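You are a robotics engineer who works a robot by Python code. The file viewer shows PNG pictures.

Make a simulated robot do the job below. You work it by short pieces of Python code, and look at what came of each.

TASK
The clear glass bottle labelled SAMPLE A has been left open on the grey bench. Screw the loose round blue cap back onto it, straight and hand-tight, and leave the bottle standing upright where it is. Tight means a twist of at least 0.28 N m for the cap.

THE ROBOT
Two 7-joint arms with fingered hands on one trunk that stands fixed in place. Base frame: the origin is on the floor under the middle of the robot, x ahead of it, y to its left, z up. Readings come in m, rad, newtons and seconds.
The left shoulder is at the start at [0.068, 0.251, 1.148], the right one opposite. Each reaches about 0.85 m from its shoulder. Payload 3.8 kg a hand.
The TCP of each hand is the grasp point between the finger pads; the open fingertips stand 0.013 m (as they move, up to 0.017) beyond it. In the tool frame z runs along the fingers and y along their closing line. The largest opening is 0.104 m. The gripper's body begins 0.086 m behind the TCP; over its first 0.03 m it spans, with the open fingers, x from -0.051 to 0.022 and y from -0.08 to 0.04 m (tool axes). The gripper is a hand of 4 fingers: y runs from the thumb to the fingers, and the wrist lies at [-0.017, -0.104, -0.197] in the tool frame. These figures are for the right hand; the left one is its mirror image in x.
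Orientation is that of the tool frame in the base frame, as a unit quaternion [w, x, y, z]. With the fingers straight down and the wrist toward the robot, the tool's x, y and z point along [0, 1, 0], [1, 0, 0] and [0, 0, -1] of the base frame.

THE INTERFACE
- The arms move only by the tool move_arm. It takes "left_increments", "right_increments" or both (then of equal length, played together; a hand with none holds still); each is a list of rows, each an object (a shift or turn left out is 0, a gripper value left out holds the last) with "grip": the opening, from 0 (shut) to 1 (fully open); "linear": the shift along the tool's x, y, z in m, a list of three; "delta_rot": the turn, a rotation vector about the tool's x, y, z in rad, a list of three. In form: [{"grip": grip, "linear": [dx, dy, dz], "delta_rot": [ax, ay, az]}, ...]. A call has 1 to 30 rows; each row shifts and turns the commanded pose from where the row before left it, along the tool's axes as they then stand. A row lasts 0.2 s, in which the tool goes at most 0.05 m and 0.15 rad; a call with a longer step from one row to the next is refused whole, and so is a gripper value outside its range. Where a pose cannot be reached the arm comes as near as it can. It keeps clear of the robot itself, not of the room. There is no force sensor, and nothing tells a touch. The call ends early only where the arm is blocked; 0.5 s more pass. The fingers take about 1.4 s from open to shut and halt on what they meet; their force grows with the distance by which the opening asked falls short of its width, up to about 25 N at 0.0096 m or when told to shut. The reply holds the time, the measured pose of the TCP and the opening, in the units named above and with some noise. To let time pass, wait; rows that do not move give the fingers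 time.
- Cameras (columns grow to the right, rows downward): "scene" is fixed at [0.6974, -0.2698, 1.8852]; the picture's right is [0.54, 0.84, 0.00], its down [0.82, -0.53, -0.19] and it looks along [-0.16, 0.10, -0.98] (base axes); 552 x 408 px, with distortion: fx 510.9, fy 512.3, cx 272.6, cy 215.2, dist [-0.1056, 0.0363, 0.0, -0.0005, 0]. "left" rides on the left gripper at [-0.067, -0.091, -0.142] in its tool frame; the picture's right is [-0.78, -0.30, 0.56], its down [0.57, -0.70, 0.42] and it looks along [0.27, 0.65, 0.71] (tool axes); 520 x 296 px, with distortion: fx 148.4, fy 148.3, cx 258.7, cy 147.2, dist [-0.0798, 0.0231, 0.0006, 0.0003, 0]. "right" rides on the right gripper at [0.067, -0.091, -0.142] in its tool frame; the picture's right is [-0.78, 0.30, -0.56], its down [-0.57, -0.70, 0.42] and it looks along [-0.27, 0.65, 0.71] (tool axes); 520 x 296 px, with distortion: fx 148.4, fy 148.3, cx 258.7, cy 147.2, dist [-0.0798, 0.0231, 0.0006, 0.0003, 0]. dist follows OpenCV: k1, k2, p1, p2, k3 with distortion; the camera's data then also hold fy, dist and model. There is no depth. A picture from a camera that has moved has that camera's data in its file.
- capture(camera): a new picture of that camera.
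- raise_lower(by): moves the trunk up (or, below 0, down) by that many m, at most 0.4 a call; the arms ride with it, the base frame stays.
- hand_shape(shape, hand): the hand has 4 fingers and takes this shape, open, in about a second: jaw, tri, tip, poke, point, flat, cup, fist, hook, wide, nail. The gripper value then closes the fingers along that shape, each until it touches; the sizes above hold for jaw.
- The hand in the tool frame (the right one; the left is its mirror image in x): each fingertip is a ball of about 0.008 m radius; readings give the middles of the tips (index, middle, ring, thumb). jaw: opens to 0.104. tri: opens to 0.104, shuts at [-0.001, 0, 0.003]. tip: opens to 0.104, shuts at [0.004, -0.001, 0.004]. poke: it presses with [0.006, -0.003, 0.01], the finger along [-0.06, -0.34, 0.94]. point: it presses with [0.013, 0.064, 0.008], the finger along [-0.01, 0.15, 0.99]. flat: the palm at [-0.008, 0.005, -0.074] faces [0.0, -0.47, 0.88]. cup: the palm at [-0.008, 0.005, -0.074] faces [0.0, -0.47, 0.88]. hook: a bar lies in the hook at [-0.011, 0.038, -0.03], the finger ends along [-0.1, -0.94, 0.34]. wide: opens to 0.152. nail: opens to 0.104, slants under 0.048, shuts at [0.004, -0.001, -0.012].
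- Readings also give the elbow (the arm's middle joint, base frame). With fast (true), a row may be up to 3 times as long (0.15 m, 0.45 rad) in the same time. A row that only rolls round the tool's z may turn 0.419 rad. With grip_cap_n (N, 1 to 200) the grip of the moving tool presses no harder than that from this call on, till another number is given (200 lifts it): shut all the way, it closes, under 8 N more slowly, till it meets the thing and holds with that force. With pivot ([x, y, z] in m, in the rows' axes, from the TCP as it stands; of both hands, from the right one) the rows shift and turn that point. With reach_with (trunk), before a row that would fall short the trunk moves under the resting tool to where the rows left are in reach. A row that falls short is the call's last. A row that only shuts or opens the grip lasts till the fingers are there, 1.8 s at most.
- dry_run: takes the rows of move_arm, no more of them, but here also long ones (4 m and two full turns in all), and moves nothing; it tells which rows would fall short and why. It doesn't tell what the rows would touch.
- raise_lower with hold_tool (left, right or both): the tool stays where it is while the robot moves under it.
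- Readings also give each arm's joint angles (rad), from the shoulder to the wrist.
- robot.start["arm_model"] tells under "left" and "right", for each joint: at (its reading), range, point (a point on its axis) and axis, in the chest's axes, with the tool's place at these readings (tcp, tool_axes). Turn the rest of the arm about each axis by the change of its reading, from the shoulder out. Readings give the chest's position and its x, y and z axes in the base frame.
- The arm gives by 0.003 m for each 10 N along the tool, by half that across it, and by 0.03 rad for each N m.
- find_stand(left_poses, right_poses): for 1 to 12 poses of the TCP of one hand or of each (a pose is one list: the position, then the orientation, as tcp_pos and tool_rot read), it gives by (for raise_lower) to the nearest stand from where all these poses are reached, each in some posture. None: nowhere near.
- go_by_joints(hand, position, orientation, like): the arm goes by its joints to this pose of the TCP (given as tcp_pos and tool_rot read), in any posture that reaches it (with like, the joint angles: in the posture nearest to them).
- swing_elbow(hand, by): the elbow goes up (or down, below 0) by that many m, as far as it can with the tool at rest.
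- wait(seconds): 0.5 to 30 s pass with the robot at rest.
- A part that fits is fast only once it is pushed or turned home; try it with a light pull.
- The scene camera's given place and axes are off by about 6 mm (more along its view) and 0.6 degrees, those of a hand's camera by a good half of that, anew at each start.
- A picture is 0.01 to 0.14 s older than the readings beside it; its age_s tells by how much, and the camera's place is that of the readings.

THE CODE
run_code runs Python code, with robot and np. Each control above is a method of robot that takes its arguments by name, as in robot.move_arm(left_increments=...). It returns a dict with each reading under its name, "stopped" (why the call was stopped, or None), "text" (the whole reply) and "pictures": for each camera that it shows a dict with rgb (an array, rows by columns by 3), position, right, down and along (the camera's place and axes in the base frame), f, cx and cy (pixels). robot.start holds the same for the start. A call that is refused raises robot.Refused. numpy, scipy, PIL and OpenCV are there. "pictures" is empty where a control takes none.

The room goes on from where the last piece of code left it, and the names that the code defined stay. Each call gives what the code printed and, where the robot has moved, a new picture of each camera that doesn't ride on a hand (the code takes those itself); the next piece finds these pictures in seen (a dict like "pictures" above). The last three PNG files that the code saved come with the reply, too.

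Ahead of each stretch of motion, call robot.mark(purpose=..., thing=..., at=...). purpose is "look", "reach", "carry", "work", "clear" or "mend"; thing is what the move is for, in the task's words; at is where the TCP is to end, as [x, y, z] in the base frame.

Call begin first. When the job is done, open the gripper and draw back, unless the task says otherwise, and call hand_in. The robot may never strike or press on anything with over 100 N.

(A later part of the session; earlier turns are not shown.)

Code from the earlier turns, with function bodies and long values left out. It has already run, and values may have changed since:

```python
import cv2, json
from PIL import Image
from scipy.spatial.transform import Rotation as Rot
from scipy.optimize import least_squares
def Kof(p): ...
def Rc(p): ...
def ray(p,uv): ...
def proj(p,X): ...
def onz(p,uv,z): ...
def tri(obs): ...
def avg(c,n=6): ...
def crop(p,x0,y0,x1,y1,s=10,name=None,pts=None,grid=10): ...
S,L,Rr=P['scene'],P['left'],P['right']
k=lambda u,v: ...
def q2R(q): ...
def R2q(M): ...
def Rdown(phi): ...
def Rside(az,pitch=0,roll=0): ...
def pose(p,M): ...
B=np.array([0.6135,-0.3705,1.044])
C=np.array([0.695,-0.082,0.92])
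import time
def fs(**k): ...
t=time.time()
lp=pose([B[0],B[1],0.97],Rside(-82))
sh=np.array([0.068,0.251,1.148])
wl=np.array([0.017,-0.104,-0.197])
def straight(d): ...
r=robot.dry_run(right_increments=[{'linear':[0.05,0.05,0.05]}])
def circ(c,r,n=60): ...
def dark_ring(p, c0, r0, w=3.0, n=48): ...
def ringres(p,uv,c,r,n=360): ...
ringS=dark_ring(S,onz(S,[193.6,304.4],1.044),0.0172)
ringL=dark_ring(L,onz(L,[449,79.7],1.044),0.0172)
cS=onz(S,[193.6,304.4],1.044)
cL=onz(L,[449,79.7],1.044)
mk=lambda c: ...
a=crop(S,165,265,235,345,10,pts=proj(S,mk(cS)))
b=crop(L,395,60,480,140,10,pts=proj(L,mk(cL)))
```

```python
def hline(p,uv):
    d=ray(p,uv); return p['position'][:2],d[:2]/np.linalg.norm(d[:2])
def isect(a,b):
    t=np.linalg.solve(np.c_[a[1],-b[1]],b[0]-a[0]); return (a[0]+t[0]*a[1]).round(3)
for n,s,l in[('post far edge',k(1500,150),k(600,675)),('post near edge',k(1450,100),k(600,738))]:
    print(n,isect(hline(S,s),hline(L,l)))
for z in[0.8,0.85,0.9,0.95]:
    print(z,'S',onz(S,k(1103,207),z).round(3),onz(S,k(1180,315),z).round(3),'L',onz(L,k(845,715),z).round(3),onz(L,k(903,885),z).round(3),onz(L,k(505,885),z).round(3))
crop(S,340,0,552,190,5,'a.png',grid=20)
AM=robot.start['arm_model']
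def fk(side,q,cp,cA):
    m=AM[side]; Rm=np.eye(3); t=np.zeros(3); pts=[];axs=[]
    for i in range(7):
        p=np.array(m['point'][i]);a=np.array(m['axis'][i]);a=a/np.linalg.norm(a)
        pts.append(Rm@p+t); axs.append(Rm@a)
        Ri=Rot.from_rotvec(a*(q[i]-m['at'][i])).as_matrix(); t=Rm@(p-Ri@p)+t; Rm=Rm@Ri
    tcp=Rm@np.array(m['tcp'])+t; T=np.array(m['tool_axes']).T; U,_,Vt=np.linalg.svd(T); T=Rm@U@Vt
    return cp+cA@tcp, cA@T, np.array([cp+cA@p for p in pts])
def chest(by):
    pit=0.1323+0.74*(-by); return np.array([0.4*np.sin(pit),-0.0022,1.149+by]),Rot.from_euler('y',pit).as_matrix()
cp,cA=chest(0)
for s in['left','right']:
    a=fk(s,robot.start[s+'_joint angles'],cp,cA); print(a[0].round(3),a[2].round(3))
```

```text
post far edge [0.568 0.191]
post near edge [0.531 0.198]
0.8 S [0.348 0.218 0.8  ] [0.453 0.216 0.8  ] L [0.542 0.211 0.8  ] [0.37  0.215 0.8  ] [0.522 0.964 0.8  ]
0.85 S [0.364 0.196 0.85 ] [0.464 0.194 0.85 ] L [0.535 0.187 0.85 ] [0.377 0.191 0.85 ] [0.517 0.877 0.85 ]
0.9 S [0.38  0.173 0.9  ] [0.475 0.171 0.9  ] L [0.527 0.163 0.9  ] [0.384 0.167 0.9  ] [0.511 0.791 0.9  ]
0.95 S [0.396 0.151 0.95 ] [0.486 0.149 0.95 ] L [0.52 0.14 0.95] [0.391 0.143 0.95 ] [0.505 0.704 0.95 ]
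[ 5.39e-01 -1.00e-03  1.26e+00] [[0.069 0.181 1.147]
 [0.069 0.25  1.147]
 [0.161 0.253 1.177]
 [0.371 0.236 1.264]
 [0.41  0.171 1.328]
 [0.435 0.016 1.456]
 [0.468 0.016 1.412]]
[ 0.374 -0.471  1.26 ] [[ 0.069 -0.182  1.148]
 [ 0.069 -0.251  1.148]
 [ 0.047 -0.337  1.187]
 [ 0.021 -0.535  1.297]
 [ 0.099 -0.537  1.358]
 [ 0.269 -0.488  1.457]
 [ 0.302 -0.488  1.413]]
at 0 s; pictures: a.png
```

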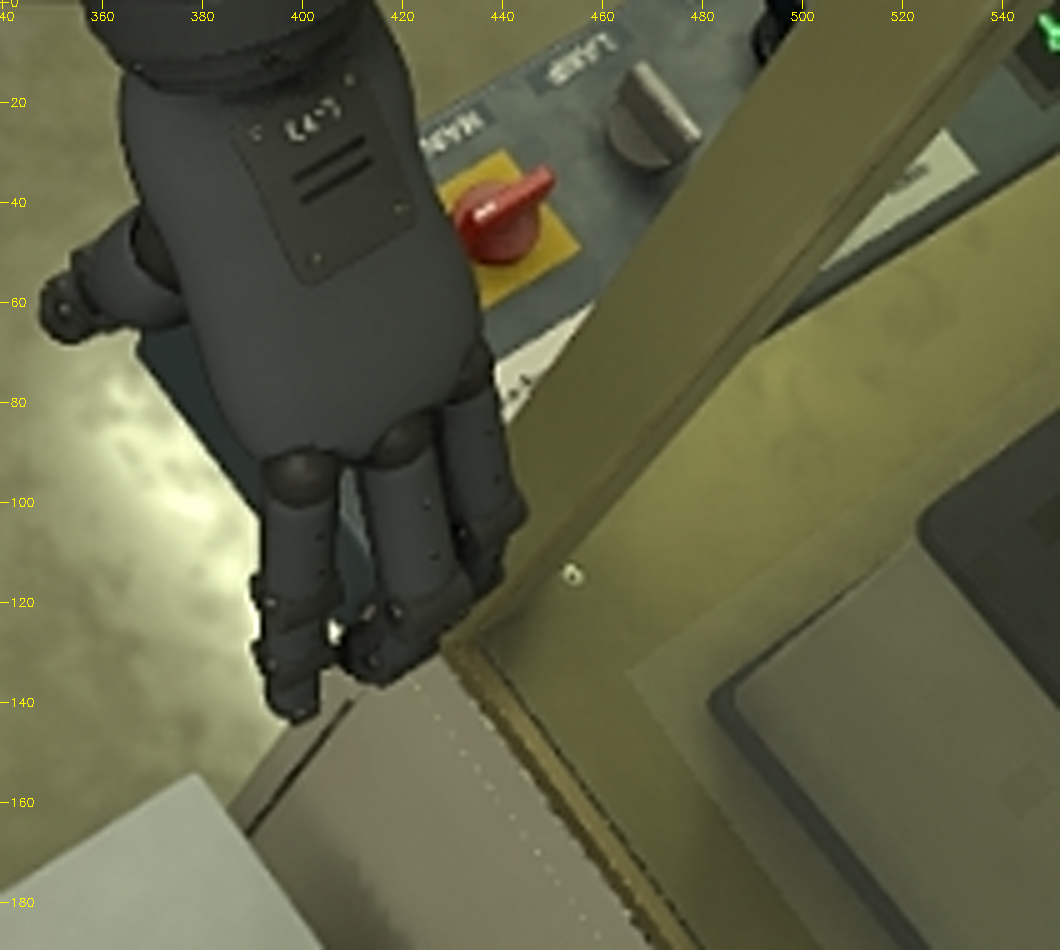

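```python
RG={s:np.array(AM[s]['range']) for s in AM}
def ik(side,p,M,cp,cA,q0,elbow=None,we=0.02,wq=0.002):
    lo,hi=RG[side].T; q0=np.clip(q0,lo+1e-3,hi-1e-3)
    def f(q):
        t,T,pts=fk(side,q,cp,cA); r=[t-p,0.2*Rot.from_matrix(T@M.T).as_rotvec(),wq*(q-q0)]
        if elbow is not None: r.append(we*(pts[3]-elbow))
        return np.concatenate(r)
    s=least_squares(f,q0,bounds=(lo,hi),max_nfev=60); t,T,pts=fk(side,s.x,cp,cA)
    return s.x,np.linalg.norm(s.fun[:6]),pts
np.set_printoptions(precision=3,suppress=True,linewidth=160)
qL0=np.array(robot.start['left_joint angles']); qR0=np.array(robot.start['right_joint angles'])
for by in[-0.12,-0.2]:
    cp,cA=chest(by); print('by',by)
    q=qL0
    for az,back in[(-80,0.11),(-80,0)]:
        M=Rside(az); p=np.array([B[0],B[1],.972])-back*M[:,2]
        for el in[[.3,.05,1.3],[.5,.2,1.0],[.3,.05,.7]]:
            q,e,pts=ik('left',p,M,cp,cA,q,np.array(el)); print(' L',back,q,round(e,4),pts[3],pts[5])
    q=qR0
    for phi in[30,0]:
        q,e,pts=ik('right',C,Rdown(phi),cp,cA,q); print(' Rcap',phi,q,round(e,4),pts[3],pts[5])
    q1=q
    for rng in [range(0,101,20),range(0,-141,-20)]:
      q=q1
      for phi in rng:
        q,e,pts=ik('right',B,Rdown(phi),cp,cA,q); print(' R',phi,q,round(e,4),pts[3],pts[5])
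```

```text
by -0.12
 L 0.11 [ 1.497 -0.039 -1.464  1.504 -0.199 -0.768  3.002] 0.0004 [0.412 0.208 0.936] [ 0.457 -0.087  0.956]
 L 0.11 [ 1.495 -0.039 -1.463  1.504 -0.202 -0.767  3.002] 0.0001 [0.412 0.208 0.936] [ 0.457 -0.087  0.955]
 L 0.11 [ 0.936 -0.296 -0.827  1.504 -0.096 -0.658  1.989] 0.0001 [0.317 0.135 0.811] [ 0.457 -0.087  0.955]
 L 0 [ 1.507 -0.401 -1.419  0.961 -0.244 -0.571  3.002] 0.0088 [0.379 0.097 0.951] [ 0.477 -0.185  0.959]
 L 0 [ 1.506 -0.401 -1.418  0.961 -0.246 -0.57   3.002] 0.0088 [0.379 0.097 0.95 ] [ 0.477 -0.185  0.959]
 L 0 [ 1.504 -0.401 -1.416  0.962 -0.25  -0.57   3.002] 0.0088 [0.379 0.097 0.95 ] [ 0.477 -0.185  0.958]
 Rcap 30 [-1.152  2.566  1.506  1.509  1.43  -0.934  0.506] 0.0305 [ 0.385 -0.402  1.082] [ 0.585 -0.181  1.103]
 Rcap 0 [-1.152  2.566  1.516  1.636  1.139 -1.144  1.164] 0.0474 [ 0.385 -0.402  1.082] [ 0.556 -0.157  1.1  ]
 R 0 [-0.926  2.098  1.653  1.583  1.46  -1.465  0.542] 0.0 [ 0.274 -0.515  1.107] [ 0.509 -0.387  1.241]
 R 20 [-0.982  2.092  1.72   1.474  1.649 -1.412  0.115] 0.0 [ 0.275 -0.516  1.098] [ 0.521 -0.422  1.241]
 R 40 [-1.038  2.138  1.79   1.305  1.835 -1.47  -0.318] 0.0 [ 0.29  -0.507  1.094] [ 0.544 -0.45   1.241]
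 R 60 [-1.073  2.237  1.844  1.08   1.97  -1.626 -0.727] 0.0 [ 0.315 -0.487  1.096] [ 0.576 -0.469  1.241]
 R 80 [-1.07   2.389  1.866  0.786  2.027 -1.851 -1.125] 0.0 [ 0.346 -0.451  1.106] [ 0.612 -0.476  1.241]
 R 100 [-0.935  2.566  1.395  0.451  2.362 -2.007 -1.61 ] 0.0053 [ 0.368 -0.402  1.138] [ 0.641 -0.469  1.24 ]
 R 0 [-0.926  2.098  1.653  1.583  1.46  -1.465  0.542] 0.0 [ 0.274 -0.515  1.107] [ 0.509 -0.387  1.241]
 R -20 [-0.893  2.153  1.606  1.626  1.315 -1.605  0.928] 0.0 [ 0.284 -0.504  1.117] [ 0.51  -0.351  1.241]
 R -40 [-0.873  2.241  1.56   1.599  1.236 -1.78   1.265] 0.0 [ 0.302 -0.485  1.13 ] [ 0.523 -0.316  1.241]
 R -60 [-0.871  2.347  1.523  1.505  1.214 -1.957  1.559] 0.0 [ 0.324 -0.46   1.14 ] [ 0.547 -0.288  1.241]
 R -80 [-0.752  2.479  1.273  1.349  1.38  -2.007  1.854] 0.0 [ 0.333 -0.427  1.173] [ 0.579 -0.271  1.241]
 R -100 [-0.671  2.566  1.062  1.24   1.589 -2.007  2.131] 0.0133 [ 0.334 -0.405  1.195] [ 0.599 -0.273  1.239]
 R -120 [-0.639  2.566  0.974  1.211  1.757 -2.007  2.433] 0.0384 [ 0.329 -0.406  1.2  ] [ 0.603 -0.292  1.238]
 R -140 [-0.627  2.566  0.912  1.158  1.942 -2.007  2.747] 0.0575 [ 0.328 -0.407  1.201] [ 0.61  -0.314  1.238]
by -0.2
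 L 0.11 [ 1.78  -0.032 -1.47   1.611  0.025 -0.891  3.002] 0.0004 [0.447 0.211 0.926] [ 0.457 -0.087  0.956]
 L 0.11 [ 1.778 -0.032 -1.469  1.612  0.022 -0.89   3.002] 0.0001 [0.447 0.211 0.925] [ 0.457 -0.087  0.955]
 L 0.11 [ 1.087 -0.375 -0.771  1.612 -0.045 -0.88   1.928] 0.0001 [0.353 0.113 0.758] [ 0.457 -0.087  0.955]
 L 0 [ 1.795 -0.401 -1.465  1.055  0.002 -0.701  3.002] 0.0012 [0.412 0.097 0.933] [ 0.477 -0.194  0.956]
 L 0 [ 1.793 -0.401 -1.463  1.056 -0.001 -0.701  3.002] 0.0011 [0.412 0.097 0.932] [ 0.477 -0.194  0.956]
 L 0 [ 1.791 -0.401 -1.462  1.056 -0.004 -0.701  3.002] 0.0011 [0.412 0.097 0.932] [ 0.477 -0.194  0.955]
 Rcap 30 [-0.967  2.566  1.568  1.513  1.538 -1.072  0.49 ] 0.0289 [ 0.398 -0.402  1.037] [ 0.588 -0.179  1.101]
 Rcap 0 [-0.957  2.566  1.57   1.642  1.274 -1.258  1.121] 0.0462 [ 0.397 -0.402  1.04 ] [ 0.557 -0.155  1.096]
 R 0 [-0.717  2.172  1.692  1.459  1.525 -1.629  0.487] 0.0 [ 0.298 -0.5    1.061] [ 0.509 -0.387  1.241]
 R 20 [-0.773  2.169  1.763  1.349  1.687 -1.592  0.096] 0.0 [ 0.302 -0.501  1.053] [ 0.521 -0.422  1.241]
 R 40 [-0.827  2.218  1.83   1.176  1.843 -1.65  -0.301] 0.0 [ 0.317 -0.491  1.05 ] [ 0.544 -0.45   1.241]
 R 60 [-0.856  2.321  1.881  0.936  1.954 -1.798 -0.692] 0.0 [ 0.341 -0.468  1.056] [ 0.576 -0.469  1.241]
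 R 80 [-0.828  2.492  1.844  0.583  2.021 -2.007 -1.12 ] 0.0001 [ 0.368 -0.423  1.076] [ 0.612 -0.476  1.241]
 R 100 [-0.634  2.566  1.041  0.511  2.662 -2.007 -1.566] 0.0182 [ 0.361 -0.405  1.108] [ 0.624 -0.467  1.235]
 R 0 [-0.717  2.172  1.692  1.459  1.525 -1.629  0.487] 0.0 [ 0.298 -0.5    1.061] [ 0.509 -0.387  1.241]
 R -20 [-0.68   2.221  1.634  1.503  1.391 -1.744  0.846] 0.0 [ 0.304 -0.49   1.073] [ 0.51  -0.351  1.241]
 R -40 [-0.657  2.303  1.577  1.479  1.307 -1.896  1.165] 0.0 [ 0.318 -0.471  1.087] [ 0.523 -0.316  1.241]
 R -60 [-0.591  2.41   1.424  1.387  1.332 -2.007  1.462] 0.0 [ 0.327 -0.444  1.11 ] [ 0.547 -0.288  1.241]
 R -80 [-0.452  2.566  1.086  1.237  1.548 -2.007  1.735] 0.0006 [ 0.327 -0.404  1.149] [ 0.578 -0.271  1.24 ]
 R -100 [-0.4    2.566  0.966  1.254  1.682 -2.007  2.047] 0.0305 [ 0.317 -0.406  1.156] [ 0.579 -0.283  1.233]
 R -120 [-0.369  2.566  0.877  1.241  1.84  -2.007  2.362] 0.0572 [ 0.312 -0.407  1.16 ] [ 0.582 -0.299  1.229]
 R -140 [-0.357  2.566  0.811  1.202  2.023 -2.007  2.696] 0.0778 [ 0.31  -0.408  1.161] [ 0.588 -0.319  1.227]
at 0 s; pictures: none, as the robot has not moved
```

```python
def rv(a,t): return Rot.from_rotvec(a*t).as_matrix()
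def sp1(a,p,q):
    p=p-a*(a@p); q=q-a*(a@q); return np.arctan2(a@np.cross(p,q),p@q)
def dec3(a1,a2,a3,M):
    p=a3;q=M@a3; c=a1@a2; al=(c*(a2@p)-a1@q)/(c*c-1); be=(c*(a1@q)-a2@p)/(c*c-1); x=np.cross(a1,a2)
    g2=(1-al*al-be*be-2*al*be*c)/(x@x)
    if g2<0: return []
    out=[]
    for g in(np.sqrt(g2),-np.sqrt(g2)):
        z=al*a1+be*a2+g*x; t2=sp1(a2,p,z); t1=sp1(a1,z,q); N=(rv(a1,t1)@rv(a2,t2)).T@M
        u=np.cross(a3,a2); out.append((t1,t2,sp1(a3,u,N@u)))
    return out
def wrapto(q,rg):
    mid=rg.mean(1); return (q-mid+np.pi)%(2*np.pi)-np.pi+mid
from scipy.optimize import brentq
def allik(side,p,M,cp,cA,sw=np.arange(-180,180,10)):
    m=AM[side]; pt=np.array(m['point']); ax=np.array(m['axis']); ax/=np.linalg.norm(ax,axis=1)[:,None]; at=np.array(m['at'])
    T=np.array(m['tool_axes']).T; U,_,Vt=np.linalg.svd(T); T=U@Vt
    Rt=cA.T@M@T.T; w=cA.T@(p-cp)+Rt@(pt[5]-np.array(m['tcp'])); s=pt[1]; D=np.linalg.norm(w-s)
    wf=lambda q4: pt[3]+rv(ax[3],q4-at[3])@(pt[5]-pt[3])-s
    qs=np.linspace(0.035,2.513,30); ds=np.array([np.linalg.norm(wf(q)) for q in qs]); i=ds.argmax()
    if D>ds[i] or D<ds[-1]: return []
    q4=brentq(lambda q:np.linalg.norm(wf(q))-D,qs[i],2.513)
    n0=wf(q4)/D; e0=pt[3]-s; e0=e0-n0*(n0@e0); e0/=np.linalg.norm(e0); F0=np.c_[n0,e0,np.cross(n0,e0)]
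    n=(w-s)/D; up=cA.T@np.array([0,0,1.]); up=up-n*(n@up); up/=np.linalg.norm(up); out=[]
    for a in sw:
        e=rv(n,np.radians(a))@up; Rs=np.c_[n,e,np.cross(n,e)]@F0.T; Rw=(Rs@rv(ax[3],q4-at[3])).T@Rt
        for sh_ in dec3(ax[0],ax[1],ax[2],Rs):
            for wr in dec3(ax[4],ax[5],ax[6],Rw):
                q=wrapto(at+np.r_[sh_,q4-at[3],wr],RG[side]); mg=np.minimum(q-RG[side][:,0],RG[side][:,1]-q).min()
                if mg>0: out.append((a,mg,q,cp+cA@(s+Rs@(pt[3]-s))))
    return out
def summ(sol):
    fam={}
    for a,mg,q,e in sol: fam.setdefault((q[1]>np.pi/2,q[5]>0),[]).append((a,mg,q,e))
    s=''
    for f,v in fam.items():
        b=max(v,key=lambda t:t[1]); s+=f'\n      fam{int(f[0])}{int(f[1])} sw{[int(t[0]) for t in v]} best {b[0]} mg {b[1]:.2f} q{b[2].round(2)} el{b[3].round(2)}'
    return s or ' none'
for by in[-0.1,-0.15,-0.2,-0.25,-0.3]:
    cp,cA=chest(by)
    for az,pit in[(-65,0),(-80,0),(-95,0),(-80,15)]:
        print(by,az,pit,summ(allik('left',np.array([B[0],B[1],.972]),Rside(az,pit),cp,cA)))
```

```text
-0.1 -65 0  none
-0.1 -80 0  none
-0.1 -95 0  none
-0.1 -80 15  none
-0.15 -65 0  none
-0.15 -80 0  none
-0.15 -95 0 
      fam00 sw[-110, -90, -80, -70] best -90 mg 0.03 q[ 1.74 -0.37 -1.62  0.86 -0.29 -0.23 -2.87] el[0.4  0.11 0.97]
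      fam01 sw[-90, -80, -70] best -80 mg 0.02 q[ 1.82 -0.38 -1.76  0.86  2.72  0.26  0.56] el[0.4  0.1  0.99]
-0.15 -80 15  none
-0.2 -65 0  none
-0.2 -80 0  none
-0.2 -95 0 
      fam00 sw[-120, -110, -100, -80, -70, -60] best -80 mg 0.05 q[ 1.95 -0.35 -1.69  0.96 -0.06 -0.29 -2.91] el[0.42 0.11 0.97]
      fam01 sw[-120, -60] best -120 mg 0.01 q[ 1.62 -0.39 -1.17  0.96 -2.79  0.35 -0.84] el[0.41 0.1  0.89]
-0.2 -80 15  none
-0.25 -65 0  none
-0.25 -80 0  none
-0.25 -95 0 
      fam00 sw[-120, -110, -100, -90, -70, -60, -50] best -90 mg 0.07 q[ 1.98 -0.33 -1.49  1.02  0.31 -0.35  2.87] el[0.43 0.12 0.93]
      fam01 sw[-120, -110, -100, -90] best -100 mg 0.06 q[ 1.9  -0.34 -1.36  1.02 -2.77  0.38 -0.5 ] el[0.43 0.11 0.9 ]
-0.25 -80 15  none
-0.3 -65 0  none
-0.3 -80 0 
      fam01 sw[-80, -70] best -70 mg 0.00 q[ 2.3  -0.4  -1.63  1.09 -2.76  0.72  0.02] el[0.42 0.1  0.95]
-0.3 -95 0 
      fam00 sw[-110, -100, -90, -80, -60, -50, -40] best -80 mg 0.07 q[ 2.19 -0.33 -1.54  1.03  0.47 -0.37  2.91] el[0.44 0.12 0.92]
      fam01 sw[-110, -100, -90, -80, -70, -60] best -80 mg 0.07 q[ 2.19 -0.33 -1.54  1.03 -2.68  0.37 -0.23] el[0.44 0.12 0.92]
-0.3 -80 15  none
at 0 s; pictures: none, as the robot has not moved
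```

```python
for by in[-0.1,-0.2,-0.3]:
    cp,cA=chest(by)
    for phi in[60,30,0,-30]: print(by,'cap',phi,summ(allik('right',C,Rdown(phi),cp,cA)))
    for phi in[80,40,0,-40,-80,-120]: print(by,'bottle',phi,summ(allik('right',B,Rdown(phi),cp,cA)))
```

```text
41  1.23]
      fam01 sw[-150, -140, -40, 50, 60, 70] best 60 mg 0.22 q[ 2.54  0.58 -2.23  1.36 -1.54  1.78 -1.24] el[ 0.31 -0.41  1.23]
      fam10 sw[60, 70] best 70 mg 0.06 q[-0.71  2.5   1.11  1.36  1.47 -1.9   1.89] el[ 0.32 -0.42  1.2 ]
      fam11 sw[60, 70] best 70 mg 0.06 q[-0.71  2.5   1.11  1.36 -1.67  1.9  -1.25] el[ 0.32 -0.42  1.2 ]
-0.1 bottle -120 
      fam00 sw[-120, -110, -100, -90, -80, -70, -60, 40] best -110 mg 0.04 q[ 1.96 -0.36  1.19  0.88 -2.11 -1.93  1.29] el[ 0.4  -0.16  1.11]
      fam01 sw[-120, -110, -100, -90, -80, -70, -60, -50, -40, 40] best -50 mg 0.11 q[ 2.39 -0.29  2.29  0.88  0.17  1.68 -1.48] el[ 0.37 -0.18  1.21]
-0.2 cap 60 
      fam00 sw[-180, -170, 50, 60, 70, 80, 90, 100, 110, 120, 130, 140, 150, 160, 170] best 90 mg 0.79 q[ 2.14  0.39 -1.53  1.08  1.95 -1.22 -0.34] el[ 0.42 -0.35  1.04]
      fam01 sw[-180, -170, 40, 50, 60, 70, 80, 90, 100, 110, 120, 130, 140, 150, 160, 170] best 60 mg 0.39 q[ 2.41  0.33 -2.08  1.08 -0.66  1.    2.62] el[ 0.4  -0.33  1.1 ]
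-0.2 cap 30 
      fam00 sw[-180, -170, 30, 40, 50, 60, 70, 80, 90, 100, 110, 120, 130, 140, 150, 160, 170] best 90 mg 0.78 q[ 2.14  0.44 -1.5   1.32  1.53 -1.23  0.41] el[ 0.42 -0.36  1.04]
      fam01 sw[40, 50, 60, 70, 80, 90, 100, 110, 120, 130, 140] best 90 mg 0.27 q[ 2.14  0.44 -1.5   1.32 -1.61  1.23 -2.73] el[ 0.42 -0.36  1.04]
-0.2 cap 0 
      fam00 sw[-180, 30, 40, 50, 60, 70, 80, 90, 100, 110, 120, 130, 140, 150, 160] best 80 mg 0.63 q[ 2.24  0.36 -1.64  1.37  1.37 -1.38  1.04] el[ 0.42 -0.34  1.06]
      fam01 sw[30, 40, 50, 60, 70, 80, 90, 100, 110, 120, 130, 140, 150] best 80 mg 0.63 q[ 2.24  0.36 -1.64  1.37 -1.77  1.38 -2.1 ] el[ 0.42 -0.34  1.06]
-0.2 cap -30 
      fam00 sw[20, 30, 40, 50, 60, 70, 80, 90, 100, 110] best 60 mg 0.51 q[ 2.41  0.16 -1.93  1.23  1.53 -1.49  1.52] el[ 0.41 -0.27  1.11]
      fam01 sw[20, 30, 40, 50, 60, 70, 80, 90, 100, 110] best 60 mg 0.51 q[ 2.41  0.16 -1.93  1.23 -1.61  1.49 -1.62] el[ 0.41 -0.27  1.11]
-0.2 bottle 80 
      fam00 sw[-20, 70, 80, 90, 100, 110] best 80 mg 0.14 q[ 2.53  0.63 -2.03  0.58  2.57 -1.87 -1.25] el[ 0.35 -0.42  1.11]
      fam01 sw[-20, 60, 70, 80, 90, 100, 110] best 70 mg 0.16 q[ 2.58  0.61 -2.23  0.58 -0.42  1.85  1.84] el[ 0.35 -0.42  1.12]
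      fam10 sw[70, 80, 90, 100, 110] best 90 mg 0.07 q[-0.67  2.49  1.31  0.58  2.42 -1.9  -1.21] el[ 0.35 -0.42  1.1 ]
      fam11 sw[70, 80, 90, 100, 110] best 90 mg 0.07 q[-0.67  2.49  1.31  0.58 -0.72  1.9   1.93] el[ 0.35 -0.42  1.1 ]
-0.2 bottle 40 
      fam00 sw[-80, -70, -60, -50, -40, -30, -20, 70, 80, 90, 100, 110, 120, 130, 140] best 100 mg 0.44 q[ 2.53  0.93 -1.69  1.17  2.04 -1.52 -0.35] el[ 0.3  -0.49  1.08]
      fam01 sw[-80, -70, -60, -50, -40, -30, -20, 70, 80, 90, 100, 110, 120, 130, 140] best 90 mg 0.26 q[ 2.68  0.91 -1.96  1.17 -0.95  1.43  2.74] el[ 0.28 -0.49  1.1 ]
      fam10 sw[50, 60, 70, 80, 90, 100, 110, 120, 130, 140] best 100 mg 0.36 q[-0.61  2.21  1.45  1.17  2.04 -1.52 -0.35] el[ 0.3  -0.49  1.08]
      fam11 sw[50, 60, 70, 80, 90, 100, 110, 120, 130, 140] best 80 mg 0.29 q[-0.33  2.28  0.94  1.17 -0.8   1.36  2.67] el[ 0.27 -0.48  1.12]
-0.2 bottle 0 
      fam00 sw[-110, -100, -60, -50, -40, 80, 90, 100, 110, 120, 130] best 100 mg 0.43 q[ 2.54  0.97 -1.62  1.46  1.6  -1.56  0.49] el[ 0.29 -0.5   1.08]
      fam01 sw[-110, -100, -60, -50, -40, 80, 90, 100, 110, 120, 130] best 100 mg 0.35 q[ 2.54  0.97 -1.62  1.46 -1.54  1.56 -2.65] el[ 0.29 -0.5   1.08]
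      fam10 sw[50, 60, 70, 80, 90, 100, 110, 120, 130] best 100 mg 0.40 q[-0.6   2.17  1.52  1.46  1.6  -1.56  0.49] el[ 0.29 -0.5   1.08]
      fam11 sw[50, 60, 70, 80, 90, 100, 110, 120, 130] best 100 mg 0.35 q[-0.6   2.17  1.52  1.46 -1.54  1.56 -2.65] el[ 0.29 -0.5   1.08]
-0.2 bottle -40 
      fam00 sw[-140, -130, 70, 80, 90, 100] best 80 mg 0.23 q[ 2.74  0.8  -1.96  1.48  1.51 -1.71  1.2 ] el[ 0.29 -0.46  1.13]
      fam01 sw[-140, -130, 70, 80, 90, 100] best 80 mg 0.23 q[ 2.74  0.8  -1.96  1.48 -1.63  1.71 -1.95] el[ 0.29 -0.46  1.13]
      fam10 sw[50, 60, 70, 80, 90, 100] best 80 mg 0.23 q[-0.4   2.34  1.18  1.48  1.51 -1.71  1.2 ] el[ 0.29 -0.46  1.13]
      fam11 sw[50, 60, 70, 80, 90, 100] best 80 mg 0.23 q[-0.4   2.34  1.18  1.48 -1.63  1.71 -1.95] el[ 0.29 -0.46  1.13]
-0.2 bottle -80 
      fam00 sw[-140, -130, 50, 60] best 50 mg 0.12 q[ 2.85  0.46 -2.4   1.23  1.8  -1.82  1.71] el[ 0.31 -0.38  1.18]
      fam01 sw[-140, -130, -40, 50, 60] best 50 mg 0.12 q[ 2.85  0.46 -2.4   1.23 -1.35  1.82 -1.43] el[ 0.31 -0.38  1.18]
-0.2 bottle -120 
      fam00 sw[-90, -80, -70] best -70 mg 0.08 q[ 2.47 -0.28  1.92  0.71 -2.77 -1.92  1.44] el[ 0.39 -0.19  1.12]
      fam01 sw[-90, -80, -70, -60, -50, -40] best -40 mg 0.11 q[ 2.62 -0.19  2.45  0.71 -0.05  1.89 -1.51] el[ 0.37 -0.21  1.15]
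-0.3 cap 60 
      fam01 sw[30, 40, 50, 60, 70, 80, 90, 100, 110, 120, 130, 140, 150, 160] best 60 mg 0.34 q[ 2.63  0.3  -2.05  0.97 -0.6   1.2   2.65] el[ 0.4  -0.32  1.04]
      fam00 sw[50, 60, 70, 80, 90, 100, 110, 120, 130, 140, 150, 160] best 90 mg 0.58 q[ 2.39  0.34 -1.5   0.97  2.04 -1.39 -0.32] el[ 0.43 -0.33  0.99]
-0.3 cap 30 
      fam00 sw[30, 40, 50, 60, 70, 80, 90, 100, 110, 120, 130, 140, 150] best 90 mg 0.58 q[ 2.39  0.39 -1.45  1.21  1.66 -1.39  0.37] el[ 0.43 -0.35  0.99]
      fam01 sw[50, 60, 70, 80, 90, 100, 110, 120, 130, 140, 150] best 100 mg 0.23 q[ 2.29  0.37 -1.27  1.21 -1.62  1.49 -2.77] el[ 0.44 -0.34  0.96]
-0.3 cap 0 
      fam00 sw[30, 40, 50, 60, 70, 80, 90, 100, 110, 120, 130] best 80 mg 0.49 q[ 2.48  0.32 -1.57  1.26  1.5  -1.52  0.95] el[ 0.42 -0.32  1.01]
      fam01 sw[30, 40, 50, 60, 70, 80, 90, 100, 110, 120, 130] best 80 mg 0.49 q[ 2.48  0.32 -1.57  1.26 -1.64  1.52 -2.2 ] el[ 0.42 -0.32  1.01]
-0.3 cap -30 
      fam00 sw[20, 30, 40, 50, 60, 70, 80, 90, 100] best 60 mg 0.34 q[ 2.63  0.13 -1.85  1.11  1.62 -1.64  1.38] el[ 0.41 -0.26  1.05]
      fam01 sw[20, 30, 40, 50, 60, 70, 80, 90, 100] best 60 mg 0.34 q[ 2.63  0.13 -1.85  1.11 -1.52  1.64 -1.76] el[ 0.41 -0.26  1.05]
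-0.3 bottle 80  none
-0.3 bottle 40 
      fam00 sw[-60, -50, -40, 80, 90, 100, 110, 120, 130, 140] best 110 mg 0.22 q[ 2.71  0.75 -1.55  0.84  1.98 -1.79 -0.4 ] el[ 0.34 -0.45  1.03]
      fam01 sw[-60, -50, -40, 80, 90, 100, 110, 120, 130, 140] best 110 mg 0.22 q[ 2.71  0.75 -1.55  0.84 -1.16  1.79  2.75] el[ 0.34 -0.45  1.03]
      fam10 sw[60, 70, 80, 90, 100, 110, 120, 130, 140] best 110 mg 0.17 q[-0.44  2.39  1.6   0.84  1.98 -1.79 -0.4 ] el[ 0.34 -0.45  1.03]
      fam11 sw[60, 70, 80, 90, 100, 110, 120, 130, 140] best 110 mg 0.17 q[-0.44  2.39  1.6   0.84 -1.16  1.79  2.75] el[ 0.34 -0.45  1.03]
-0.3 bottle 0 
      fam00 sw[-100, -90, -80, -70, -60, 90, 100, 110, 120, 130] best 110 mg 0.21 q[ 2.7   0.81 -1.46  1.17  1.58 -1.8   0.37] el[ 0.33 -0.46  1.02]
      fam01 sw[-100, -90, -80, -70, -60, 90, 100, 110, 120, 130] best 110 mg 0.21 q[ 2.7   0.81 -1.46  1.17 -1.57  1.8  -2.77] el[ 0.33 -0.46  1.02]
      fam10 sw[60, 70, 80, 90, 100, 110, 120, 130] best 100 mg 0.24 q[-0.31  2.33  1.44  1.17  1.72 -1.7   0.36] el[ 0.31 -0.46  1.03]
      fam11 sw[60, 70, 80, 90, 100, 110, 120, 130] best 100 mg 0.22 q[-0.31  2.33  1.44  1.17 -1.42  1.7  -2.78] el[ 0.31 -0.46  1.03]
-0.3 bottle -40 
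      fam00 sw[-130, -120, -110, 80, 90] best 90 mg 0.07 q[ 2.83  0.69 -1.73  1.2   1.45 -1.94  1.  ] el[ 0.32 -0.43  1.05]
      fam01 sw[-130, -120, -110, 80, 90] best 90 mg 0.07 q[ 2.83  0.69 -1.73  1.2  -1.69  1.94 -2.14] el[ 0.32 -0.43  1.05]
      fam10 sw[70, 80, 90] best 80 mg 0.09 q[-0.19  2.48  1.19  1.2   1.59 -1.83  1.  ] el[ 0.3  -0.43  1.07]
      fam11 sw[70, 80, 90] best 80 mg 0.09 q[-0.19  2.48  1.19  1.2  -1.55  1.83 -2.14] el[ 0.3  -0.43  1.07]
-0.3 bottle -80 
      fam00 sw[-130, -120, -110, -100, -70, -60] best -120 mg 0.06 q[ 2.43 -0.34  0.98  0.93 -1.96 -1.89  0.42] el[ 0.42 -0.17  1.01]
      fam01 sw[-130, -120, -110, -100, -70, -60, -50] best -120 mg 0.06 q[ 2.43 -0.34  0.98  0.93  1.18  1.89 -2.72] el[ 0.42 -0.17  1.01]
-0.3 bottle -120  none
at 0 s; pictures: none, as the robot has not moved
```

```python
for by in[-0.1,-0.15,-0.2]:
    cp,cA=chest(by)
    for az,pit in[(-92,8),(-100,8),(-108,8),(-100,16)]:
        print(by,az,pit,summ(allik('left',np.array([B[0],B[1],.972]),Rside(az,pit),cp,cA)))
from scipy.spatial.transform import Slerp
CMD={s:(np.array(robot.start[s+'_tcp_pos']),q2R(robot.start[s+'_tool_rot'])) for s in['left','right']}
def rows_from(start,poses,grips=None):
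    p,M=start; out=[]
    for i,(p2,M2) in enumerate(poses):
        r={'linear':[float(v) for v in M.T@(p2-p)],'delta_rot':[float(v) for v in Rot.from_matrix(M.T@M2).as_rotvec()]}
        if grips is not None and grips[i] is not None: r['grip']=float(grips[i])
        out.append(r); p,M=p2,M2
    return out
def ease(n,k=0.25):
    t=(np.arange(n)+.5)/n; v=np.minimum(1,np.minimum(t,1-t)/k+0.15); return np.cumsum(v)/v.sum()
def bez(ctrl,M0,M1,n,k=0.25,rs=(0,1)):
    ctrl=np.array(ctrl,float); ts=np.linspace(0,1,400); c=np.repeat(ctrl[None],400,0)
    while c.shape[1]>1: c=c[:,:-1]*(1-ts)[:,None,None]+c[:,1:]*ts[:,None,None]
    c=c[:,0]; s=np.r_[0,np.cumsum(np.linalg.norm(np.diff(c,axis=0),axis=1))]; s=s/s[-1] if s[-1]>1e-9 else ts
    sl=Slerp([0,1],Rot.from_matrix([M0,M1]))
    return [(np.array([np.interp(u,s,c[:,j]) for j in range(3)]),sl(float(np.clip((u-rs[0])/(rs[1]-rs[0]),0,1))).as_matrix()) for u in ease(n,k)]
def mx(rows): return max(np.linalg.norm(r['linear']) for r in rows),max(np.linalg.norm(r['delta_rot']) for r in rows)
hov=np.array([0.695,-0.082,0.985])
path=bez([CMD['right'][0],[0.55,-0.25,1.17],[0.68,-0.10,1.06],hov],CMD['right'][1],Rdown(35),17)
rows=rows_from(CMD['right'],path); print(mx(rows))
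print(robot.dry_run(right_increments=rows)['text'])
cp,cA=chest(0); print(summ(allik('right',C,Rdown(35),cp,cA)))
```

```text
-0.1 -92 8  none
-0.1 -100 8  none
-0.1 -108 8  none
-0.1 -100 16  none
-0.15 -92 8 
      fam00 sw[-110, -100, -90, -70] best -90 mg 0.03 q[ 1.79 -0.37 -1.59  0.91  0.28 -0.34  2.79] el[0.4  0.11 0.99]
      fam01 sw[-110, -100] best -100 mg 0.03 q[ 1.71 -0.37 -1.46  0.91 -2.81  0.36 -0.57] el[0.4  0.11 0.97]
-0.15 -100 8 
      fam00 sw[-110, -100, -90, -80, -70] best -90 mg 0.02 q[ 1.79 -0.38 -1.59  0.79  0.89 -0.12  2.16] el[0.4  0.1  0.99]
      fam01 sw[-110, -100, -90, -80, -70] best -90 mg 0.02 q[ 1.79 -0.38 -1.59  0.79 -2.25  0.12 -0.98] el[0.4  0.1  0.99]
-0.15 -108 8  none
-0.15 -100 16 
      fam00 sw[-100, -90, -80] best -90 mg 0.01 q[ 1.84 -0.39 -1.55  0.77  1.26 -0.26  1.73] el[0.4 0.1 1. ]
      fam01 sw[-100, -90, -80] best -90 mg 0.01 q[ 1.84 -0.39 -1.55  0.77 -1.88  0.26 -1.42] el[0.4 0.1 1. ]
-0.2 -92 8 
      fam00 sw[-110, -100, -90, -80, -60] best -90 mg 0.05 q[ 1.91 -0.35 -1.52  0.99  0.45 -0.42  2.65] el[0.42 0.11 0.96]
      fam01 sw[-110, -100, -90, -80, -70] best -90 mg 0.05 q[ 1.91 -0.35 -1.52  0.99 -2.69  0.42 -0.49] el[0.42 0.11 0.96]
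-0.2 -100 8 
      fam00 sw[-120, -110, -100, -90, -80, -70, -60] best -90 mg 0.05 q[ 1.91 -0.35 -1.52  0.88  0.91 -0.22  2.18] el[0.42 0.11 0.96]
      fam01 sw[-120, -110, -100, -90, -80, -70] best -90 mg 0.05 q[ 1.91 -0.35 -1.52  0.88 -2.23  0.22 -0.97] el[0.42 0.11 0.96]
-0.2 -108 8 
      fam00 sw[-100, -90, -80] best -90 mg 0.01 q[ 1.91 -0.39 -1.53  0.7   2.28 -0.22  0.79] el[0.41 0.1  0.96]
      fam01 sw[-100, -90, -80] best -90 mg 0.01 q[ 1.91 -0.39 -1.53  0.7  -0.86  0.22 -2.35] el[0.41 0.1  0.96]
-0.2 -100 16 
      fam00 sw[-110, -100, -90, -80, -70, -60] best -80 mg 0.03 q[ 2.03 -0.37 -1.62  0.84  1.31 -0.28  1.88] el[0.41 0.11 1.  ]
      fam01 sw[-110, -100, -90, -80, -70, -60] best -80 mg 0.03 q[ 2.03 -0.37 -1.62  0.84 -1.84  0.28 -1.26] el[0.41 0.11 1.  ]
(np.float64(0.04181411628999761), np.float64(0.04374373623668811))
right hand would fall short: row 13, 14, 15, 16 (row 13: joint 1, 2 at its end (1 is at the shoulder); short by 0.009 m and 0.017 rad; another posture of the arm reaches the last pose; with reach_with the robot looks for a place from which the rows are in reach)
right fingertips at the last pose, as now bent (base frame): [[0.736, -0.038, 0.983], [0.75, -0.056, 0.982], [0.763, -0.077, 0.986], [0.645, -0.116, 0.986]]

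      fam00 sw[-180, -170, -160, 40, 50, 60, 70, 80, 90, 100, 110, 120, 130, 140, 150, 160, 170] best 90 mg 0.76 q[ 1.65  0.36 -1.58  1.1   1.43 -0.89  0.18] el[ 0.38 -0.34  1.13]
      fam01 sw[70, 80, 90, 100, 160, 170] best 170 mg 0.12 q[ 1.12 -0.06 -0.24  1.1  -2.74  1.46  2.85] el[ 0.35 -0.23  1.  ]
at 0 s; pictures: scene
```

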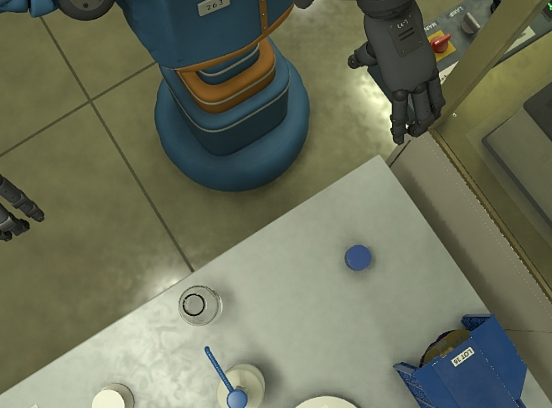

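```python
cp,cA=chest(0)
for hz in[1.0]:
  hov=np.array([0.69,-0.088,hz])
  for sw in[90,110,130]:
    sol=[s for s in allik('right',hov,Rdown(35),cp,cA,[sw]) if s[2][5]<0 and s[2][1]<1.57]; q1=sol[0][2]; print(hz,sw,q1)
    for t in np.linspace(0,1,9):
        p,T,pts=fk('right',qR0+(q1-qR0)*t,cp,cA); print('  ',round(t,2),p,'z',T[:,2],'tips',p+T@[0,.06,.01],'wr',pts[5],'el',pts[3])
```

```text
1.0 90 [ 1.781  0.383 -1.554  1.137  1.516 -1.006  0.173]
   0.0 [ 0.374 -0.471  1.26 ] z [ 0.002 -0.003 -1.   ] tips [ 0.434 -0.471  1.25 ] wr [ 0.269 -0.488  1.457] el [ 0.021 -0.535  1.297]
   0.12 [ 0.408 -0.508  1.21 ] z [ 0.048  0.203 -0.978] tips [ 0.468 -0.508  1.202] wr [ 0.294 -0.56   1.394] el [ 0.041 -0.562  1.234]
   0.25 [ 0.456 -0.511  1.15 ] z [ 0.054  0.362 -0.93 ] tips [ 0.516 -0.51   1.143] wr [ 0.341 -0.594  1.322] el [ 0.08  -0.573  1.177]
   0.38 [ 0.513 -0.479  1.093] z [ 0.02   0.465 -0.885] tips [ 0.573 -0.474  1.086] wr [ 0.405 -0.587  1.256] el [ 0.133 -0.568  1.133]
   0.5 [ 0.57  -0.416  1.047] z [-0.041  0.504 -0.863] tips [ 0.629 -0.405  1.039] wr [ 0.475 -0.54   1.207] el [ 0.194 -0.547  1.107]
   0.62 [ 0.617 -0.333  1.017] z [-0.103  0.472 -0.875] tips [ 0.675 -0.315  1.008] wr [ 0.539 -0.463  1.18 ] el [ 0.255 -0.512  1.099]
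   0.75 [ 0.652 -0.243  1.   ] z [-0.136  0.37  -0.919] tips [ 0.707 -0.219  0.99 ] wr [ 0.586 -0.366  1.174] el [ 0.31  -0.464  1.111]
   0.88 [ 0.674 -0.159  0.994] z [-0.109  0.207 -0.972] tips [ 0.726 -0.129  0.984] wr [ 0.611 -0.262  1.181] el [ 0.353 -0.407  1.137]
   1.0 [ 0.69  -0.088  1.   ] z [-0. -0. -1.] tips [ 0.739 -0.054  0.99 ] wr [ 0.614 -0.162  1.197] el [ 0.378 -0.344  1.173]
1.0 110 [ 1.592  0.347 -1.187  1.137  1.244 -1.196  0.132]
   0.0 [ 0.374 -0.471  1.26 ] z [ 0.002 -0.003 -1.   ] tips [ 0.434 -0.471  1.25 ] wr [ 0.269 -0.488  1.457] el [ 0.021 -0.535  1.297]
   0.12 [ 0.407 -0.512  1.214] z [ 0.049  0.164 -0.985] tips [ 0.467 -0.512  1.206] wr [ 0.292 -0.556  1.4  ] el [ 0.043 -0.562  1.235]
   0.25 [ 0.453 -0.522  1.156] z [ 0.059  0.296 -0.953] tips [ 0.513 -0.522  1.149] wr [ 0.336 -0.592  1.333] el [ 0.082 -0.573  1.177]
   0.38 [ 0.507 -0.499  1.098] z [ 0.032  0.385 -0.923] tips [ 0.568 -0.496  1.091] wr [ 0.397 -0.59   1.269] el [ 0.133 -0.568  1.13 ]
   0.5 [ 0.564 -0.446  1.049] z [-0.019  0.421 -0.907] tips [ 0.624 -0.437  1.041] wr [ 0.465 -0.552  1.219] el [ 0.192 -0.546  1.097]
   0.62 [ 0.615 -0.368  1.015] z [-0.074  0.398 -0.915] tips [ 0.673 -0.352  1.006] wr [ 0.53  -0.481  1.188] el [ 0.252 -0.51   1.081]
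   0.75 [ 0.654 -0.276  0.997] z [-0.106  0.314 -0.943] tips [ 0.71  -0.253  0.988] wr [ 0.581 -0.386  1.177] el [ 0.307 -0.46   1.082]
   0.88 [ 0.678 -0.18   0.993] z [-0.089  0.176 -0.98 ] tips [ 0.731 -0.151  0.983] wr [ 0.61  -0.276  1.182] el [ 0.352 -0.401  1.098]
   1.0 [ 0.69  -0.088  1.   ] z [-0. -0. -1.] tips [ 0.739 -0.054  0.99 ] wr [ 0.614 -0.162  1.197] el [ 0.381 -0.335  1.125]
1.0 130 [ 1.432  0.251 -0.84   1.137  0.979 -1.371  0.042]
   0.0 [ 0.374 -0.471  1.26 ] z [ 0.002 -0.003 -1.   ] tips [ 0.434 -0.471  1.25 ] wr [ 0.269 -0.488  1.457] el [ 0.021 -0.535  1.297]
   0.12 [ 0.407 -0.514  1.217] z [ 0.054  0.13  -0.99 ] tips [ 0.467 -0.515  1.21 ] wr [ 0.292 -0.554  1.404] el [ 0.046 -0.563  1.233]
   0.25 [ 0.452 -0.53   1.16 ] z [ 0.068  0.238 -0.969] tips [ 0.512 -0.53   1.154] wr [ 0.334 -0.59   1.34 ] el [ 0.087 -0.573  1.173]
   0.38 [ 0.505 -0.514  1.102] z [ 0.047  0.313 -0.948] tips [ 0.566 -0.511  1.095] wr [ 0.392 -0.592  1.278] el [ 0.138 -0.566  1.121]
   0.5 [ 0.562 -0.466  1.05 ] z [ 0.004  0.347 -0.938] tips [ 0.622 -0.458  1.043] wr [ 0.459 -0.558  1.226] el [ 0.196 -0.542  1.083]
   0.62 [ 0.615 -0.392  1.013] z [-0.046  0.332 -0.942] tips [ 0.674 -0.377  1.005] wr [ 0.524 -0.491  1.191] el [ 0.255 -0.501  1.061]
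   0.75 [ 0.656 -0.298  0.993] z [-0.08   0.264 -0.961] tips [ 0.713 -0.277  0.984] wr [ 0.578 -0.397  1.177] el [ 0.309 -0.447  1.054]
   0.88 [ 0.682 -0.194  0.989] z [-0.071  0.149 -0.986] tips [ 0.735 -0.166  0.98 ] wr [ 0.61  -0.284  1.18 ] el [ 0.353 -0.382  1.062]
   1.0 [ 0.69  -0.088  1.   ] z [-0. -0. -1.] tips [ 0.739 -0.054  0.99 ] wr [ 0.614 -0.162  1.197] el [ 0.381 -0.31   1.083]
at 0 s; pictures: none, as the robot has not moved
```

```python
HP=np.array([[0.012,.066,.004],[-.011,.068,.004],[-.035,.066,0],[0,-.066,.004],[0,.07,-.04],[-.04,.07,-.04],[0,-.065,-.05],[-.05,0,-.09],[.022,0,-.09],[.067,-.091,-.142],[-.017,-.104,-.197]])
OB={'bottle':np.vstack([circ([B[0],B[1],z],r,12) for z,r in[(1.044,.02),(1.0,.035),(.95,.035)]]),
    'spout':np.linspace([.686,-.385,1.078],[.773,-.385,1.085],8),
    'lefthand':CMD['left'][0]+(HP*[-1,1,1])@CMD['left'][1].T}
def clear(p,T):
    h=p+HP@T.T; return {n:np.linalg.norm(h[:,None]-o[None],axis=2).min() for n,o in OB.items()}
cp,cA=chest(0)
for w,phi in[([.52,-.24,1.13],20),([.55,-.22,1.15],20),([.58,-.20,1.15],25),([.62,-.17,1.15],25),([.50,-.26,1.17],15),([.56,-.22,1.18],20)]:
  for sw in[80,95]:
    sol=[s for s in allik('right',np.array(w),Rdown(phi),cp,cA,[sw]) if s[2][5]<0 and s[2][1]<1.57]
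    if not sol: print(w,sw,'none'); continue
    q1=sol[0][2]; tr=[fk('right',qR0+(q1-qR0)*t,cp,cA) for t in np.linspace(0,1,21)]
    cl=[clear(a[0],a[1]) for a in tr]; ps=np.array([a[0] for a in tr]); d=(ps[-1]-ps[0]); d/=np.linalg.norm(d)
    print(w,sw,q1,{n:round(min(c[n] for c in cl),3) for n in OB},'minz',ps[:,2].min().round(3),'dev',np.linalg.norm(np.cross(ps-ps[0],d),axis=1).max().round(3),'mid',ps[10])
```

```text
[0.52, -0.24, 1.13] 80 [ 2.482  0.979 -1.976  1.928  1.702 -1.123  0.6  ] {'bottle': np.float64(0.08), 'spout': np.float64(0.131), 'lefthand': np.float64(0.192)} minz 1.127 dev 0.086 mid [ 0.467 -0.399  1.134]
[0.52, -0.24, 1.13] 95 [ 2.105  1.013 -1.498  1.928  1.559 -1.345  0.614] {'bottle': np.float64(0.076), 'spout': np.float64(0.127), 'lefthand': np.float64(0.192)} minz 1.123 dev 0.091 mid [ 0.453 -0.427  1.135]
[0.55, -0.22, 1.15] 80 [ 2.402  0.87  -1.879  1.778  1.716 -1.162  0.572] {'bottle': np.float64(0.079), 'spout': np.float64(0.117), 'lefthand': np.float64(0.16)} minz 1.134 dev 0.094 mid [ 0.482 -0.4    1.138]
[0.55, -0.22, 1.15] 95 [ 2.096  0.89  -1.468  1.778  1.556 -1.371  0.586] {'bottle': np.float64(0.077), 'spout': np.float64(0.111), 'lefthand': np.float64(0.16)} minz 1.131 dev 0.1 mid [ 0.47  -0.426  1.138]
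[0.58, -0.2, 1.15] 80 [ 2.318  0.78  -1.828  1.634  1.755 -1.137  0.434] {'bottle': np.float64(0.074), 'spout': np.float64(0.1), 'lefthand': np.float64(0.153)} minz 1.13 dev 0.102 mid [ 0.498 -0.401  1.134]
[0.58, -0.2, 1.15] 95 [ 2.059  0.794 -1.456  1.634  1.577 -1.334  0.454] {'bottle': np.float64(0.072), 'spout': np.float64(0.091), 'lefthand': np.float64(0.153)} minz 1.127 dev 0.11 mid [ 0.488 -0.427  1.134]
[0.62, -0.17, 1.15] 80 [ 2.228  0.638 -1.764  1.444  1.736 -1.147  0.396] {'bottle': np.float64(0.062), 'spout': np.float64(0.072), 'lefthand': np.float64(0.136)} minz 1.121 dev 0.117 mid [ 0.521 -0.402  1.126]
[0.62, -0.17, 1.15] 95 [ 2.02   0.642 -1.437  1.444  1.54  -1.326  0.409] {'bottle': np.float64(0.06), 'spout': np.float64(0.062), 'lefthand': np.float64(0.136)} minz 1.118 dev 0.126 mid [ 0.513 -0.428  1.126]
[0.5, -0.26, 1.17] 80 [ 2.658  0.994 -2.053  1.926  1.778 -1.201  0.634] {'bottle': np.float64(0.106), 'spout': np.float64(0.152), 'lefthand': np.float64(0.182)} minz 1.15 dev 0.082 mid [ 0.456 -0.397  1.152]
[0.5, -0.26, 1.17] 95 [ 2.273  1.043 -1.563  1.926  1.631 -1.421  0.665] {'bottle': np.float64(0.106), 'spout': np.float64(0.151), 'lefthand': np.float64(0.182)} minz 1.149 dev 0.085 mid [ 0.441 -0.427  1.153]
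[0.56, -0.22, 1.18] 80 [ 2.429  0.82  -1.864  1.671  1.777 -1.202  0.508] {'bottle': np.float64(0.09), 'spout': np.float64(0.117), 'lefthand': np.float64(0.141)} minz 1.147 dev 0.097 mid [ 0.486 -0.402  1.148]
[0.56, -0.22, 1.18] 95 [ 2.154  0.839 -1.476  1.671  1.603 -1.402  0.533] {'bottle': np.float64(0.09), 'spout': np.float64(0.111), 'lefthand': np.float64(0.141)} minz 1.145 dev 0.103 mid [ 0.475 -0.428  1.148]
at 0 s; pictures: none, as the robot has not moved
```

```python
def show(r,sides=('left','right')):
    print('t',r['clock'],'stopped',r['stopped'])
    for s in sides:
        print(s,np.array(r[s+'_tcp_pos']).round(4).tolist(),r[s+'_tool_rot'],'w',r[s+'_grip_width'],'q',r[s+'_joint angles'],'el',r[s+'_elbow']); print('   tips',r[s+'_fingertips'])
w=np.array([.56,-.22,1.16]); Mw=Rdown(20)
q1=[s for s in allik('right',w,Mw,cp,cA,[88]) if s[2][5]<0 and s[2][1]<1.57][0][2]
robot.mark(purpose='reach',thing='loose round blue cap',at=[0.695,-0.082,0.925])
r=robot.hand_shape(shape='tri',hand='right'); show(r,['right'])
P1=avg('right',3)
r=robot.go_by_joints(hand='right',position=w.tolist(),orientation=R2q(Mw),like=q1.tolist()); show(r); print(r['text'])
CMD['right']=(w,Mw)
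V=[('scene',S),('left',L),('right',Rr)]
R1=avg('right'); S1=avg('scene')
crop(R1,0,0,520,296,3,'a.png',grid=20)
```

```text
t 0.9 stopped None
right [0.3757, -0.4726, 1.2574] [-0.001, 0.707, 0.707, 0.0] w 0.1039 q [0.634, 2.054, 0.134, 1.773, 2.037, -1.454, 0.244] el [0.0181, -0.5359, 1.2936]
   tips [[0.0123, 0.0583, 0.0036], [-0.011, 0.0605, 0.0037], [-0.03, -0.0069, -0.0513], [-0.0002, -0.0602, 0.0008]]
t 5.5 stopped None
left [0.5429, -0.0028, 1.2567] [-0.001, 0.707, 0.707, 0.0] w 0.1038 q [2.005, 0.026, -0.937, 1.285, 1.014, -2.023, 1.018] el [0.372, 0.2364, 1.2668]
   tips [[-0.0118, 0.0586, 0.003], [0.0107, 0.0603, 0.0043], [0.0347, 0.06, 0.0008], [0.0, -0.0603, 0.0003]]
right [0.5608, -0.2201, 1.1605] [-0.001, 0.574, 0.819, -0.001] w 0.1038 q [2.173, 0.866, -1.553, 1.73, 1.6, -1.339, 0.565] el [0.272, -0.4783, 1.256]
   tips [[0.0123, 0.0583, 0.0036], [-0.011, 0.0605, 0.0037], [-0.0296, -0.007, -0.0542], [-0.0002, -0.0602, 0.0008]]
clock: 5.5
left_tcp_pos: [0.5429, -0.0028, 1.2567]
left_tool_rot: [-0.001, 0.707, 0.707, 0.0]
left_grip_width: 0.1038
left_shape: jaw
left_fingertips: [[-0.0118, 0.0586, 0.003], [0.0107, 0.0603, 0.0043], [0.0347, 0.06, 0.0008], [0.0, -0.0603, 0.0003]]
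left_joint angles: [2.005, 0.026, -0.937, 1.285, 1.014, -2.023, 1.018]
left_elbow: [0.372, 0.2364, 1.2668]
right_tcp_pos: [0.5608, -0.2201, 1.1605]
right_tool_rot: [-0.001, 0.574, 0.819, -0.001]
right_grip_width: 0.1038
right_shape: tri
right_fingertips: [[0.0123, 0.0583, 0.0036], [-0.011, 0.0605, 0.0037], [-0.0296, -0.007, -0.0542], [-0.0002, -0.0602, 0.0008]]
right_joint angles: [2.173, 0.866, -1.553, 1.73, 1.6, -1.339, 0.565]
right_elbow: [0.272, -0.4783, 1.256]
trunk travel left (down, up): [-0.3, 0.456]
chest position: [0.052, -0.0009, 1.1518]
chest axes: [[0.9914, 0.0001, -0.131], [0.0, 1.0, 0.001], [0.131, -0.001, 0.9914]]
at 5 s; pictures: scene, a.png
```

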